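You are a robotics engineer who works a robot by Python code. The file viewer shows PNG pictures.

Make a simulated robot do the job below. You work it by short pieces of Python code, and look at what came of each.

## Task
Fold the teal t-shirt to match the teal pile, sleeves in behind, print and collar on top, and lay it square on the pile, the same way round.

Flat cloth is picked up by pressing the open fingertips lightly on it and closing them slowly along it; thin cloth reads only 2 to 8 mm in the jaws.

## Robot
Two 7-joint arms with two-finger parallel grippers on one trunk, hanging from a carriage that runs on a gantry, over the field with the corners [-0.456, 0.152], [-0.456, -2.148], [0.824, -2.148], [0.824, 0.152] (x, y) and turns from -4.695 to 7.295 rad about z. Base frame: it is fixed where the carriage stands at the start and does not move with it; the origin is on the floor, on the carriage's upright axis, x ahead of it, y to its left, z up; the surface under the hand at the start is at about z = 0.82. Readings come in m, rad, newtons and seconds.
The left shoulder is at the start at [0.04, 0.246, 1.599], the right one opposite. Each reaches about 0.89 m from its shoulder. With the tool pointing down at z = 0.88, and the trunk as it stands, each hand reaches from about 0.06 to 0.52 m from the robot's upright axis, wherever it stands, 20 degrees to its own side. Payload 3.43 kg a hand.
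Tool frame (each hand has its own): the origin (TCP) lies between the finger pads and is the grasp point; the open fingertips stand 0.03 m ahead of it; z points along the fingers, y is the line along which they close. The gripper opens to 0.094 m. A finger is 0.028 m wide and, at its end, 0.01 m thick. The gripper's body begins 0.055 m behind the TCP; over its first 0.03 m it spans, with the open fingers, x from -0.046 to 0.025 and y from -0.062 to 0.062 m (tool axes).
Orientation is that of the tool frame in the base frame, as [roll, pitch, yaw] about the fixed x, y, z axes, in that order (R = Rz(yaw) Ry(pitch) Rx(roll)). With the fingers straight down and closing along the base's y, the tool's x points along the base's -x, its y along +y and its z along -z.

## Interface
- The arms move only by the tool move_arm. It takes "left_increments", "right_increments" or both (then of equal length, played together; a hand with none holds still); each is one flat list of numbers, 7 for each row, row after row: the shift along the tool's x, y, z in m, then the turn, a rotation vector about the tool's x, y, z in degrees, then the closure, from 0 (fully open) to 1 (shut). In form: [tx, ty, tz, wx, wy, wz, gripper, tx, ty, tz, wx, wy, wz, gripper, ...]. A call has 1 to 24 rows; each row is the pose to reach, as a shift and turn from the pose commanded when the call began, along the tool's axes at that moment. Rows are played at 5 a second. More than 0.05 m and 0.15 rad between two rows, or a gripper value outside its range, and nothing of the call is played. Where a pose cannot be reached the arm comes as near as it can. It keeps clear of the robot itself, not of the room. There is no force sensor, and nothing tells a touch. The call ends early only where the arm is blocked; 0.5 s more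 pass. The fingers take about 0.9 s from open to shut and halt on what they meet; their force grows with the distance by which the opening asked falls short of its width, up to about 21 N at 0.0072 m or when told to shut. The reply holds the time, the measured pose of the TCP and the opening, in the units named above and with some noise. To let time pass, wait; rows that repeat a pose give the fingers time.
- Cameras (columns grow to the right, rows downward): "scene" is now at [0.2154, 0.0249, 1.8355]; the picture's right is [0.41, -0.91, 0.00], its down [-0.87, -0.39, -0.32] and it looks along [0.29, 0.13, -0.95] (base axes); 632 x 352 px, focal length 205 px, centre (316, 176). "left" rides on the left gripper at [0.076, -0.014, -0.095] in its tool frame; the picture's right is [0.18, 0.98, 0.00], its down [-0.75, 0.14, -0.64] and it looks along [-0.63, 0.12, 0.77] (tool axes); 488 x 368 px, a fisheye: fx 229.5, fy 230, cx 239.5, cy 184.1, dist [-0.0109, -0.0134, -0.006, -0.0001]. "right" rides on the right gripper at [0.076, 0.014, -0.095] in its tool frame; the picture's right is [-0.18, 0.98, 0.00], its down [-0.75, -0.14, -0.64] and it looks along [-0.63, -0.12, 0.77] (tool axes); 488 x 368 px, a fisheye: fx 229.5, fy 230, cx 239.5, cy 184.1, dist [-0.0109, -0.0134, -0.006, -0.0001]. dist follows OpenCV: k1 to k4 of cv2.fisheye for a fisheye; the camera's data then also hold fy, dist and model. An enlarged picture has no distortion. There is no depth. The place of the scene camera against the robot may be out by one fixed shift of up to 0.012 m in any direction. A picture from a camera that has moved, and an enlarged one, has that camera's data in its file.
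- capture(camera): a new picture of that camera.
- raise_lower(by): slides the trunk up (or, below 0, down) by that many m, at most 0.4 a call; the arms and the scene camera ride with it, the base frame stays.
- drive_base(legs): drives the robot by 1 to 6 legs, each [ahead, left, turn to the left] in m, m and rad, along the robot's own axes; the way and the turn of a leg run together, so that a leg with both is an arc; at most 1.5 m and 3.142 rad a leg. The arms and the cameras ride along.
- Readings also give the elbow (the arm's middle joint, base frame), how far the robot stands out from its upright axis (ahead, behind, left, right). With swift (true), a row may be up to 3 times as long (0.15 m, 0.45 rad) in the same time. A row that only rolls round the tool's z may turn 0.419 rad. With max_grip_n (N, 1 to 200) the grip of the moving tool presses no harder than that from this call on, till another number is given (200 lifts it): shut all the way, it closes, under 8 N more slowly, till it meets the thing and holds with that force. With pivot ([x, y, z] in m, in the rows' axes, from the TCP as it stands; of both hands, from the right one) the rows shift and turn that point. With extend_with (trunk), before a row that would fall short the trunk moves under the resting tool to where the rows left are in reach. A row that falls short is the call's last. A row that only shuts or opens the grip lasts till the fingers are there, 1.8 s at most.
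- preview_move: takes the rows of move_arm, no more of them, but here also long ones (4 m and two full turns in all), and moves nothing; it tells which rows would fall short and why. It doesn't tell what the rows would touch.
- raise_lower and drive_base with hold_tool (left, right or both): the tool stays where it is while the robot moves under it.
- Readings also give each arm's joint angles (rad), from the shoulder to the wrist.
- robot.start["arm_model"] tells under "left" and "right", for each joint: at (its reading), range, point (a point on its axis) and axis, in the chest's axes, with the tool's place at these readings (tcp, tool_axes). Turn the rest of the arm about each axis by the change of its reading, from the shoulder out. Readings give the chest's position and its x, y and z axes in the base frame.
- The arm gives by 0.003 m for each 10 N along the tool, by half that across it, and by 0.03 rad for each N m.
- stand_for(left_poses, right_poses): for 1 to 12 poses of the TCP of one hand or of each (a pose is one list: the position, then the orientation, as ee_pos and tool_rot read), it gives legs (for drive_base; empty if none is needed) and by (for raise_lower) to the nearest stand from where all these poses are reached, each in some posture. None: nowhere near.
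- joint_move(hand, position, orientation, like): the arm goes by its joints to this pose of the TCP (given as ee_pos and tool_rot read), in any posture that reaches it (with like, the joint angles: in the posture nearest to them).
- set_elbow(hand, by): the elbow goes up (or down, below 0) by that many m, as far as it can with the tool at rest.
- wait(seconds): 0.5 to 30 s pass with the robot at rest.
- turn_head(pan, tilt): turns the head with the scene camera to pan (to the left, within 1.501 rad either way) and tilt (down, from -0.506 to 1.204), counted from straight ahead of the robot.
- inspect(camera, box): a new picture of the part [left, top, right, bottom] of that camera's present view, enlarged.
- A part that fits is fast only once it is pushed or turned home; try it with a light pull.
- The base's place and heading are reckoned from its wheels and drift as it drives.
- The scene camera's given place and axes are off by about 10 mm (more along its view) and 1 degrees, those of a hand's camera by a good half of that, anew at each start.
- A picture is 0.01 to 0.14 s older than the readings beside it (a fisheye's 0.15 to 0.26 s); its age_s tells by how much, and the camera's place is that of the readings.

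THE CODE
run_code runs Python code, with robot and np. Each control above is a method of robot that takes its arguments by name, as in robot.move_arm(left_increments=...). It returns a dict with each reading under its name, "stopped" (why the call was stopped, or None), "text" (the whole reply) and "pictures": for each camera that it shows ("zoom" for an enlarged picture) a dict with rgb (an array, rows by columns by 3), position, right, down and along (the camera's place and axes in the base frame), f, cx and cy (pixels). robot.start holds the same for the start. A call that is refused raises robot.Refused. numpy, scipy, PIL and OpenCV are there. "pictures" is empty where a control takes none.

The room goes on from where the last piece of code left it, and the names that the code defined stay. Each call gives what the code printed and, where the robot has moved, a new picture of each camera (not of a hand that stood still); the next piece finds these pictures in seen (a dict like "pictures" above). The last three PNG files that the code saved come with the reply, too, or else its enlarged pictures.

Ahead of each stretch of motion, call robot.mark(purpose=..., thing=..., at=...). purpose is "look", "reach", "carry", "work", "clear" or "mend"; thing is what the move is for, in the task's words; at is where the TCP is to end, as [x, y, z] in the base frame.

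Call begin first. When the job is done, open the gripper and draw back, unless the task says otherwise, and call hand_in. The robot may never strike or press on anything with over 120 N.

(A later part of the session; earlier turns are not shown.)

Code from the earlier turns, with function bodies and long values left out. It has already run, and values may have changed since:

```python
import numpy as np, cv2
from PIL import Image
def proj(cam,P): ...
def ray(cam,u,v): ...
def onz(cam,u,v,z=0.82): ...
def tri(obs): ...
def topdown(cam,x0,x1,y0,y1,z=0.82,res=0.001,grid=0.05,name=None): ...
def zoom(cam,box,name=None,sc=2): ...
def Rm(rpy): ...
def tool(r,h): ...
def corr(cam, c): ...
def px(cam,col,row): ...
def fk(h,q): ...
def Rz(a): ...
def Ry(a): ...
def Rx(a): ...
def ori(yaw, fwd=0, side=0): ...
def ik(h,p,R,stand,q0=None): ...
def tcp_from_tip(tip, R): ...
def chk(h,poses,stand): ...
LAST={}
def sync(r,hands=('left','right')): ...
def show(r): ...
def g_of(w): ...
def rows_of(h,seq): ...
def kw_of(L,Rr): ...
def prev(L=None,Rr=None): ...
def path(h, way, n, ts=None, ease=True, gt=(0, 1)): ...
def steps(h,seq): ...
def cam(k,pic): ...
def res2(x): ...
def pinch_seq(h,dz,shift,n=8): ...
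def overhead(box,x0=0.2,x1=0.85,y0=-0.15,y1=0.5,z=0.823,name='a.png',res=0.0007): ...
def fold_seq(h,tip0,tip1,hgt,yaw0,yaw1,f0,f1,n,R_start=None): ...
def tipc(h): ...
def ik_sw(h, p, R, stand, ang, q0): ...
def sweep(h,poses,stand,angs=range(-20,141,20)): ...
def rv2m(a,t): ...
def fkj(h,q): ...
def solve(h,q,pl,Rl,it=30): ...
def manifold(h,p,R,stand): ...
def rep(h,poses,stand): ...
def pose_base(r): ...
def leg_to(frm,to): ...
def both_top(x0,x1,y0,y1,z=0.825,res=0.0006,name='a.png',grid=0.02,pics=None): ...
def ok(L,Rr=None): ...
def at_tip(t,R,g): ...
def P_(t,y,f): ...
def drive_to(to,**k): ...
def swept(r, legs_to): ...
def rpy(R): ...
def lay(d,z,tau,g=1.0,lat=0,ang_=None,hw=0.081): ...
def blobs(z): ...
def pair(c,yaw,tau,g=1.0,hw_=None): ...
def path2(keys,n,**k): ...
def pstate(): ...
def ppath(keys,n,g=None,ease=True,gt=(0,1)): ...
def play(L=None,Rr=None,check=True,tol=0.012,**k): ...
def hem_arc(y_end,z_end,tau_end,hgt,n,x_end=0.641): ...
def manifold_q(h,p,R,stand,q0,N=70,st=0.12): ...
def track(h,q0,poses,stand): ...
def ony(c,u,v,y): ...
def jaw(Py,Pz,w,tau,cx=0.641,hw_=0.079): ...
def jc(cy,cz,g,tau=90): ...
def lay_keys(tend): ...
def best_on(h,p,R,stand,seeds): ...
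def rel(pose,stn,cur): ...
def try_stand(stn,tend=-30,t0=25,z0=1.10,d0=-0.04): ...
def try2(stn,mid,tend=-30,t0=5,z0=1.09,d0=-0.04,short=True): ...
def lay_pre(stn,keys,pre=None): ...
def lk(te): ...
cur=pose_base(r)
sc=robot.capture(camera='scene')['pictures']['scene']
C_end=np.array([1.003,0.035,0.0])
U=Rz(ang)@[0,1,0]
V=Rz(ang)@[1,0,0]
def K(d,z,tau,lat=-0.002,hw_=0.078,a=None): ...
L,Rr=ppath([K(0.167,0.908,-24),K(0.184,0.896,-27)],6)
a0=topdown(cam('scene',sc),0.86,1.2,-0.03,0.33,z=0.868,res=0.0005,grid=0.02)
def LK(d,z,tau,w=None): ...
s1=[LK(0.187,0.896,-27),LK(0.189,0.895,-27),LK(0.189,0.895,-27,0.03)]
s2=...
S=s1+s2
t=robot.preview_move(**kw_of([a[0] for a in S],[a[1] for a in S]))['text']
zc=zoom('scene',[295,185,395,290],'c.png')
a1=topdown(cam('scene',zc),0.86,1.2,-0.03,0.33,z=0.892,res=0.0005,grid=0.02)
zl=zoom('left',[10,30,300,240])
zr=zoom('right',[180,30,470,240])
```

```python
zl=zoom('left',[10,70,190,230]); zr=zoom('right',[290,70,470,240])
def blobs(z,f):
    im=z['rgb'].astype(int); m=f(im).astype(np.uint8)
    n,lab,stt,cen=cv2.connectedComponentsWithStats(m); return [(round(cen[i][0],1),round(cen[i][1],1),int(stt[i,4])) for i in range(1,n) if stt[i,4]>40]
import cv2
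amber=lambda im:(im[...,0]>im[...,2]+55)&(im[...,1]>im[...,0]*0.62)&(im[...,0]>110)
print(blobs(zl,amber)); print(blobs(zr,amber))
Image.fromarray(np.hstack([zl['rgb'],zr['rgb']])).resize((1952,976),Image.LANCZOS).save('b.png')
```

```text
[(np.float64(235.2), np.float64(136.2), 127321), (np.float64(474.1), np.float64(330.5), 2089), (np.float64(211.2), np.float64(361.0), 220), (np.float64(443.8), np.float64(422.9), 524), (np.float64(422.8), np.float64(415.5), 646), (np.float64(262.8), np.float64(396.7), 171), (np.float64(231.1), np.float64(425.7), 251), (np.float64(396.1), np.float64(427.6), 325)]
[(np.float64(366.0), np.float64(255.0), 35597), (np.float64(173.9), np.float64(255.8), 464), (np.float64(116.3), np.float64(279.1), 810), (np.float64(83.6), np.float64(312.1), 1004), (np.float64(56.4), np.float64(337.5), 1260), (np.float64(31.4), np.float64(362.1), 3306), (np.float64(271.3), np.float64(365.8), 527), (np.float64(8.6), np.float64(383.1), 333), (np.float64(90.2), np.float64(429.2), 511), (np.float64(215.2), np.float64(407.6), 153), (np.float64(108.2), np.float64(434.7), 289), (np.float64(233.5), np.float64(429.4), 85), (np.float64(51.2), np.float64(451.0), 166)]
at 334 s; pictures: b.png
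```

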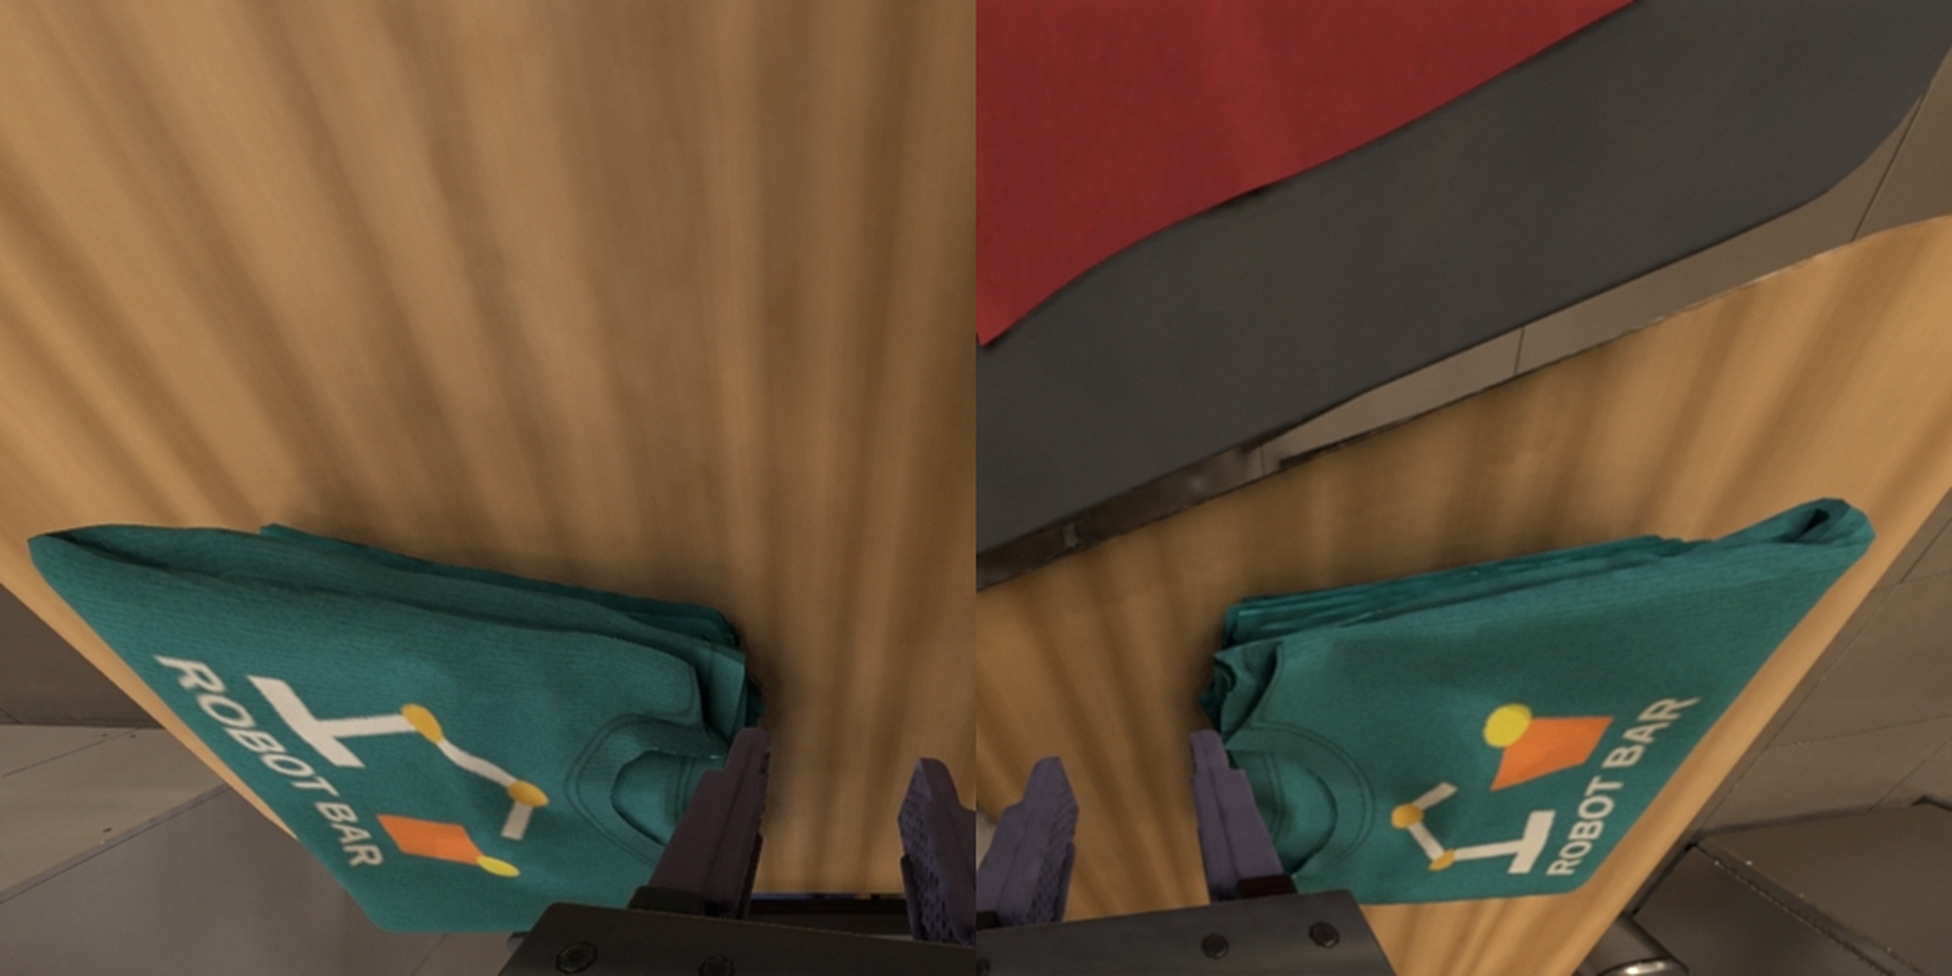

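```python
cl=cam('left',zl); cr=cam('right',zr)
P={'joint1':((422,721),(1441,860)),'joint2':((528,793),(1407,815)),'lemon':((496,866),(1507,725)),'cup corner':((378,815),(1590,764)),'cup corner2':((402,852),(1614,716)),'base corner':((246,676),(1527,872)),'R of BAR':((382,866),(1700,698)),'R of ROBOT':((155,657),(1566,876))}
for k,(a,b) in P.items():
    p,e=tri([(cl,a[0]/2,a[1]/2),(cr,(b[0]-976)/2,b[1]/2)]); print(k,p.round(3),e)
```

```text
joint1 [0.965 0.153 0.911] [array([-1.1,  0.1]), array([-0.6, -0.2])]
joint2 [1.005 0.175 0.906] [array([-1.2,  0.2]), array([-1. , -0.3])]
lemon [1.056 0.137 0.907] [array([-0.6,  0.2]), array([-0.8, -0.1])]
cup corner [1.021 0.094 0.907] [array([-3.7,  1. ]), array([-3.7, -0.9])]
cup corner2 [1.047 0.091 0.906] [array([-1.3,  0.4]), array([-1.6, -0.3])]
base corner [0.947 0.105 0.916] [array([-2.4,  0.2]), array([-1.1, -0.5])]
R of BAR [1.055 0.074 0.912] [array([-7. ,  2.7]), array([-10.5,  -1.4])]
R of ROBOT [0.94  0.085 0.919] [array([-2.3,  0.2]), array([-1. , -0.4])]
at 334 s; pictures: none, as the robot has not moved
```

```python
def ond(c,u,v,d):
    dr=ray(c,u,v); p=np.array(c['position']); t=(d-(p-C_end)@U)/(dr@U); q=p+dr*t; return round(float((q-C_end)@V),3),round(float(q[2]),3)
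for d in (0.012,0.025):
    print(d,'L',[ond(cl,u/2,v/2,d) for u,v in [(30,540),(35,568),(100,640),(180,722),(260,805),(330,872),(378,926)]])
    print(d,'R',[ond(cr,(u-976)/2,v/2,d) for u,v in [(1872,535),(1830,578),(1770,632),(1715,700),(1660,775),(1610,845),(1583,890)]])
```

```text
0.012 L [(-0.095, 0.901), (-0.088, 0.905), (-0.066, 0.906), (-0.033, 0.905), (0.011, 0.905), (0.062, 0.903), (0.113, 0.904)]
0.012 R [(0.099, 0.905), (0.085, 0.904), (0.064, 0.9), (0.034, 0.9), (-0.008, 0.902), (-0.059, 0.906), (-0.097, 0.911)]
0.025 L [(-0.098, 0.91), (-0.092, 0.914), (-0.07, 0.915), (-0.039, 0.914), (0.003, 0.914), (0.051, 0.912), (0.099, 0.913)]
0.025 R [(0.102, 0.915), (0.089, 0.913), (0.069, 0.909), (0.04, 0.91), (0.0, 0.912), (-0.048, 0.915), (-0.084, 0.92)]
at 334 s; pictures: none, as the robot has not moved
```

```python
L,Rr=ppath([K(0.27,1.0,3,hw_=0.085),K(0.23,1.035,3,hw_=0.095)],7,g=0.0)
robot.mark(purpose='clear',thing='teal t-shirt',at=[0.92,-0.07,1.065])
r=play(L,Rr)
r=drive_to([0.76,-0.43,70])
sc2=robot.capture(camera='scene')['pictures']['scene']; u,v=proj(cam('scene',sc2),np.array([1.02,0.16,0.89])); print(u,v)
zc=zoom('scene',[int(u-55),int(v-40),int(u+55),int(v+40)],'c.png')
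topdown(cam('scene',zc),0.86,1.2,-0.03,0.33,z=0.9,res=0.0005,grid=0.02,name='a.png')
```

```text
t 335.9 stopped None base [0.8146, -0.0798, 1.157] chest [0.8156, -0.082, 1.6003] out [0.492, 0.094, 0.312, 0.306]
  left [0.9355 0.2727 1.0644] dev [ 0.9 -0.8 -0.6] ang 0.2 w 0.0941 q [0.044, -0.003, -0.48, 1.599, -0.702, -1.606, -0.105] elb [0.6341, 0.0835, 1.2619]
  right [1.1247 0.2515 1.0653] dev [1.6 1.1 0.3] ang 0.2 w 0.0942 q [-0.007, 0.002, -0.279, 1.644, 0.206, -1.583, -1.787] elb [1.0596, -0.1178, 1.2631]
t 338.4 stopped None base [0.7655, -0.4302, 1.226] chest [0.7612, -0.4284, 1.6011] out [0.492, 0.094, 0.312, 0.306]
  left [ 0.8591 -0.0655  1.0644] dev [0. 0. 0.] ang 0.0 w 0.0941 q [0.042, -0.003, -0.48, 1.599, -0.703, -1.607, -0.105] elb [0.5739, -0.2719, 1.264]
  right [ 1.0486 -0.0758  1.0647] dev [0. 0. 0.] ang 0.0 w 0.0942 q [-0.007, 0.002, -0.278, 1.644, 0.206, -1.585, -1.787] elb [1.0097, -0.4464, 1.2626]
[ 0.7612 -0.4284 70.2259  1.6011]
360.31542457938724 164.45770130013125
at 338 s; pictures: scene, right, left, c.png, a.png
```

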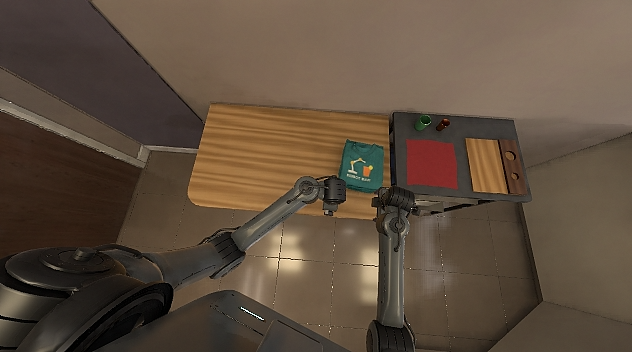

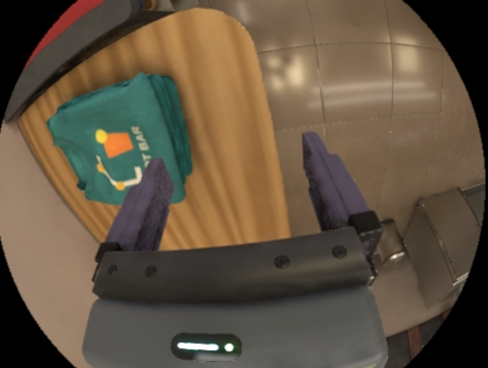

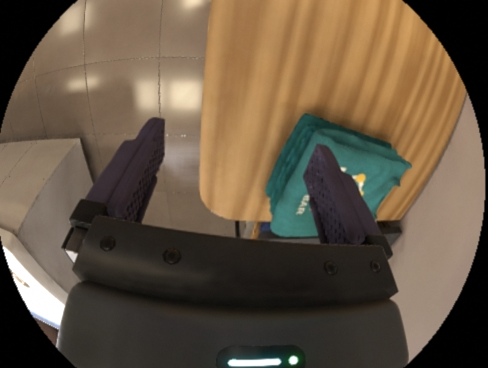

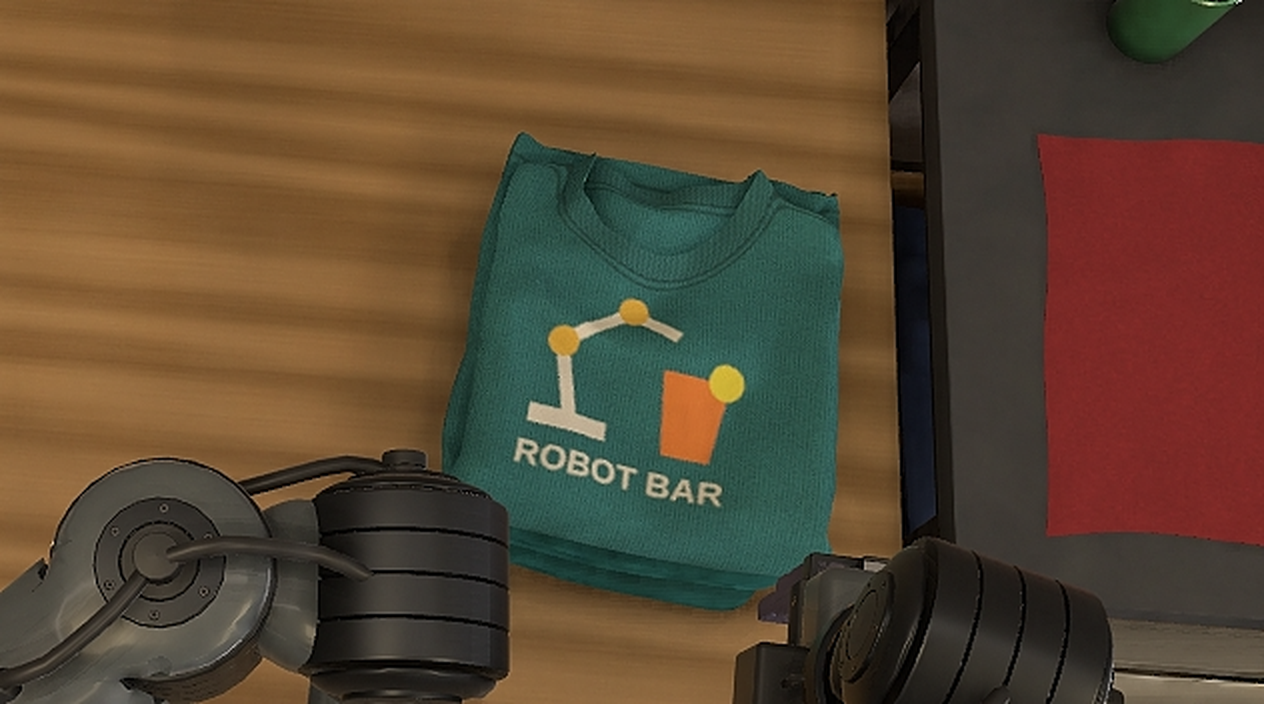

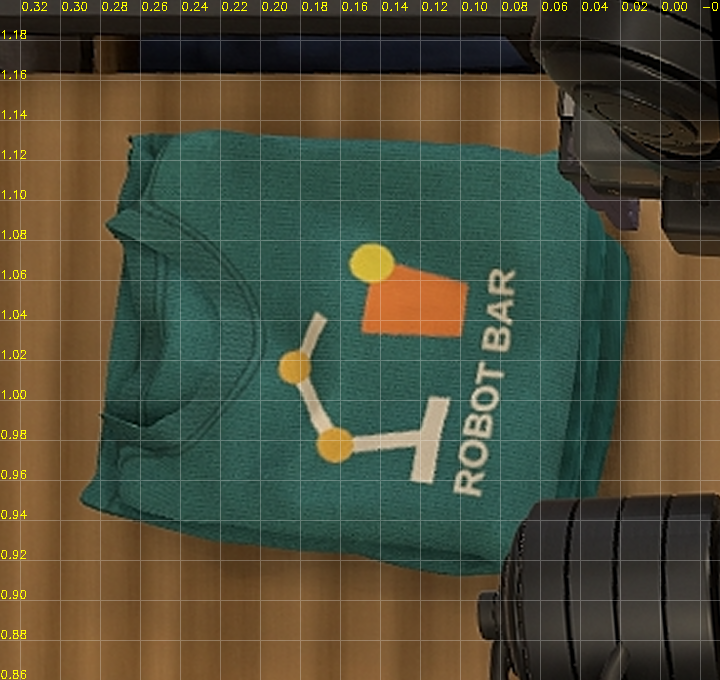

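```python
zoom('right',[40,55,210,220],'a.png'); zoom('left',[250,100,430,250],'b.png')
```

```text
at 338 s; pictures: a.png, b.png
```

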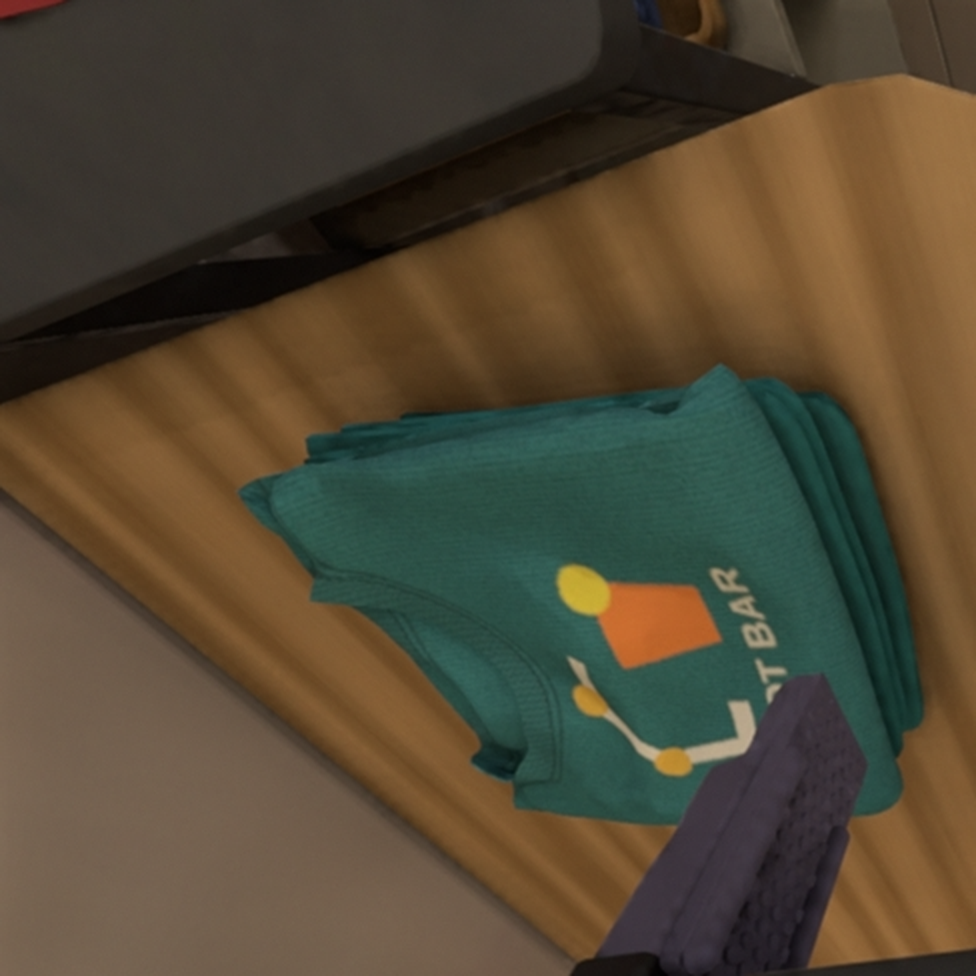

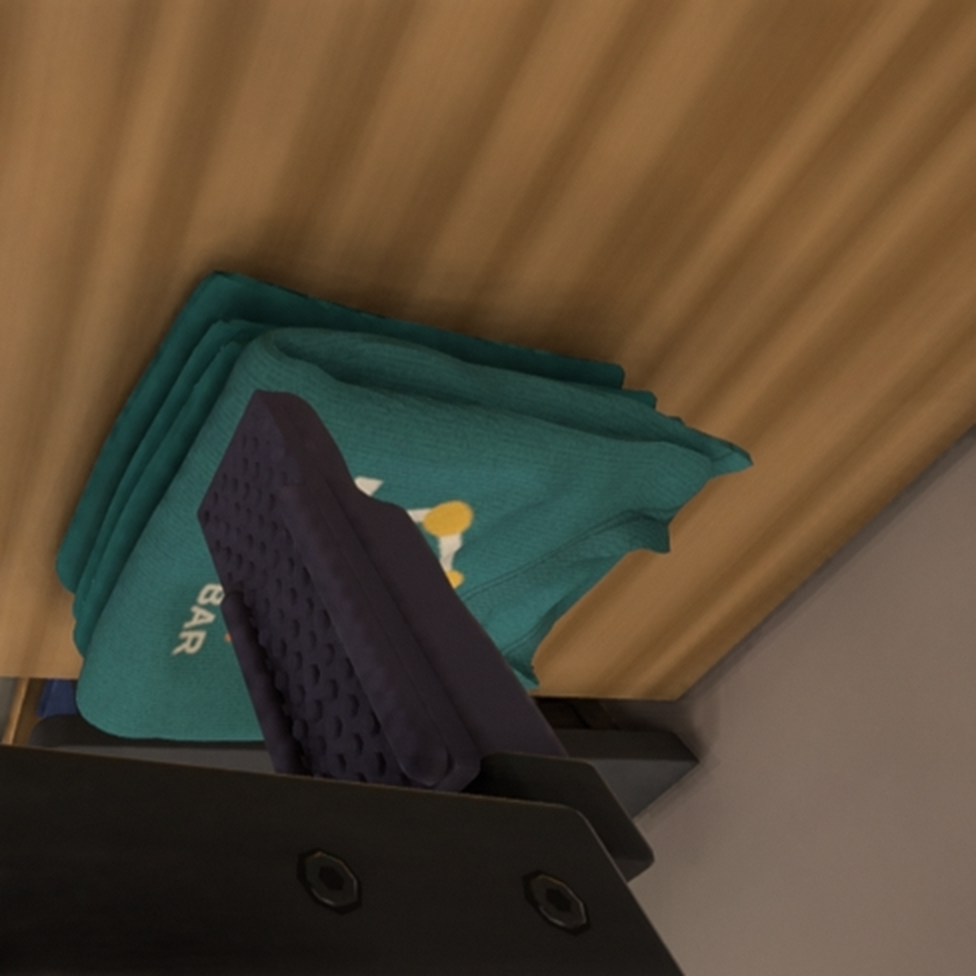

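Request:
hand_in()

```text
Handed in.
```

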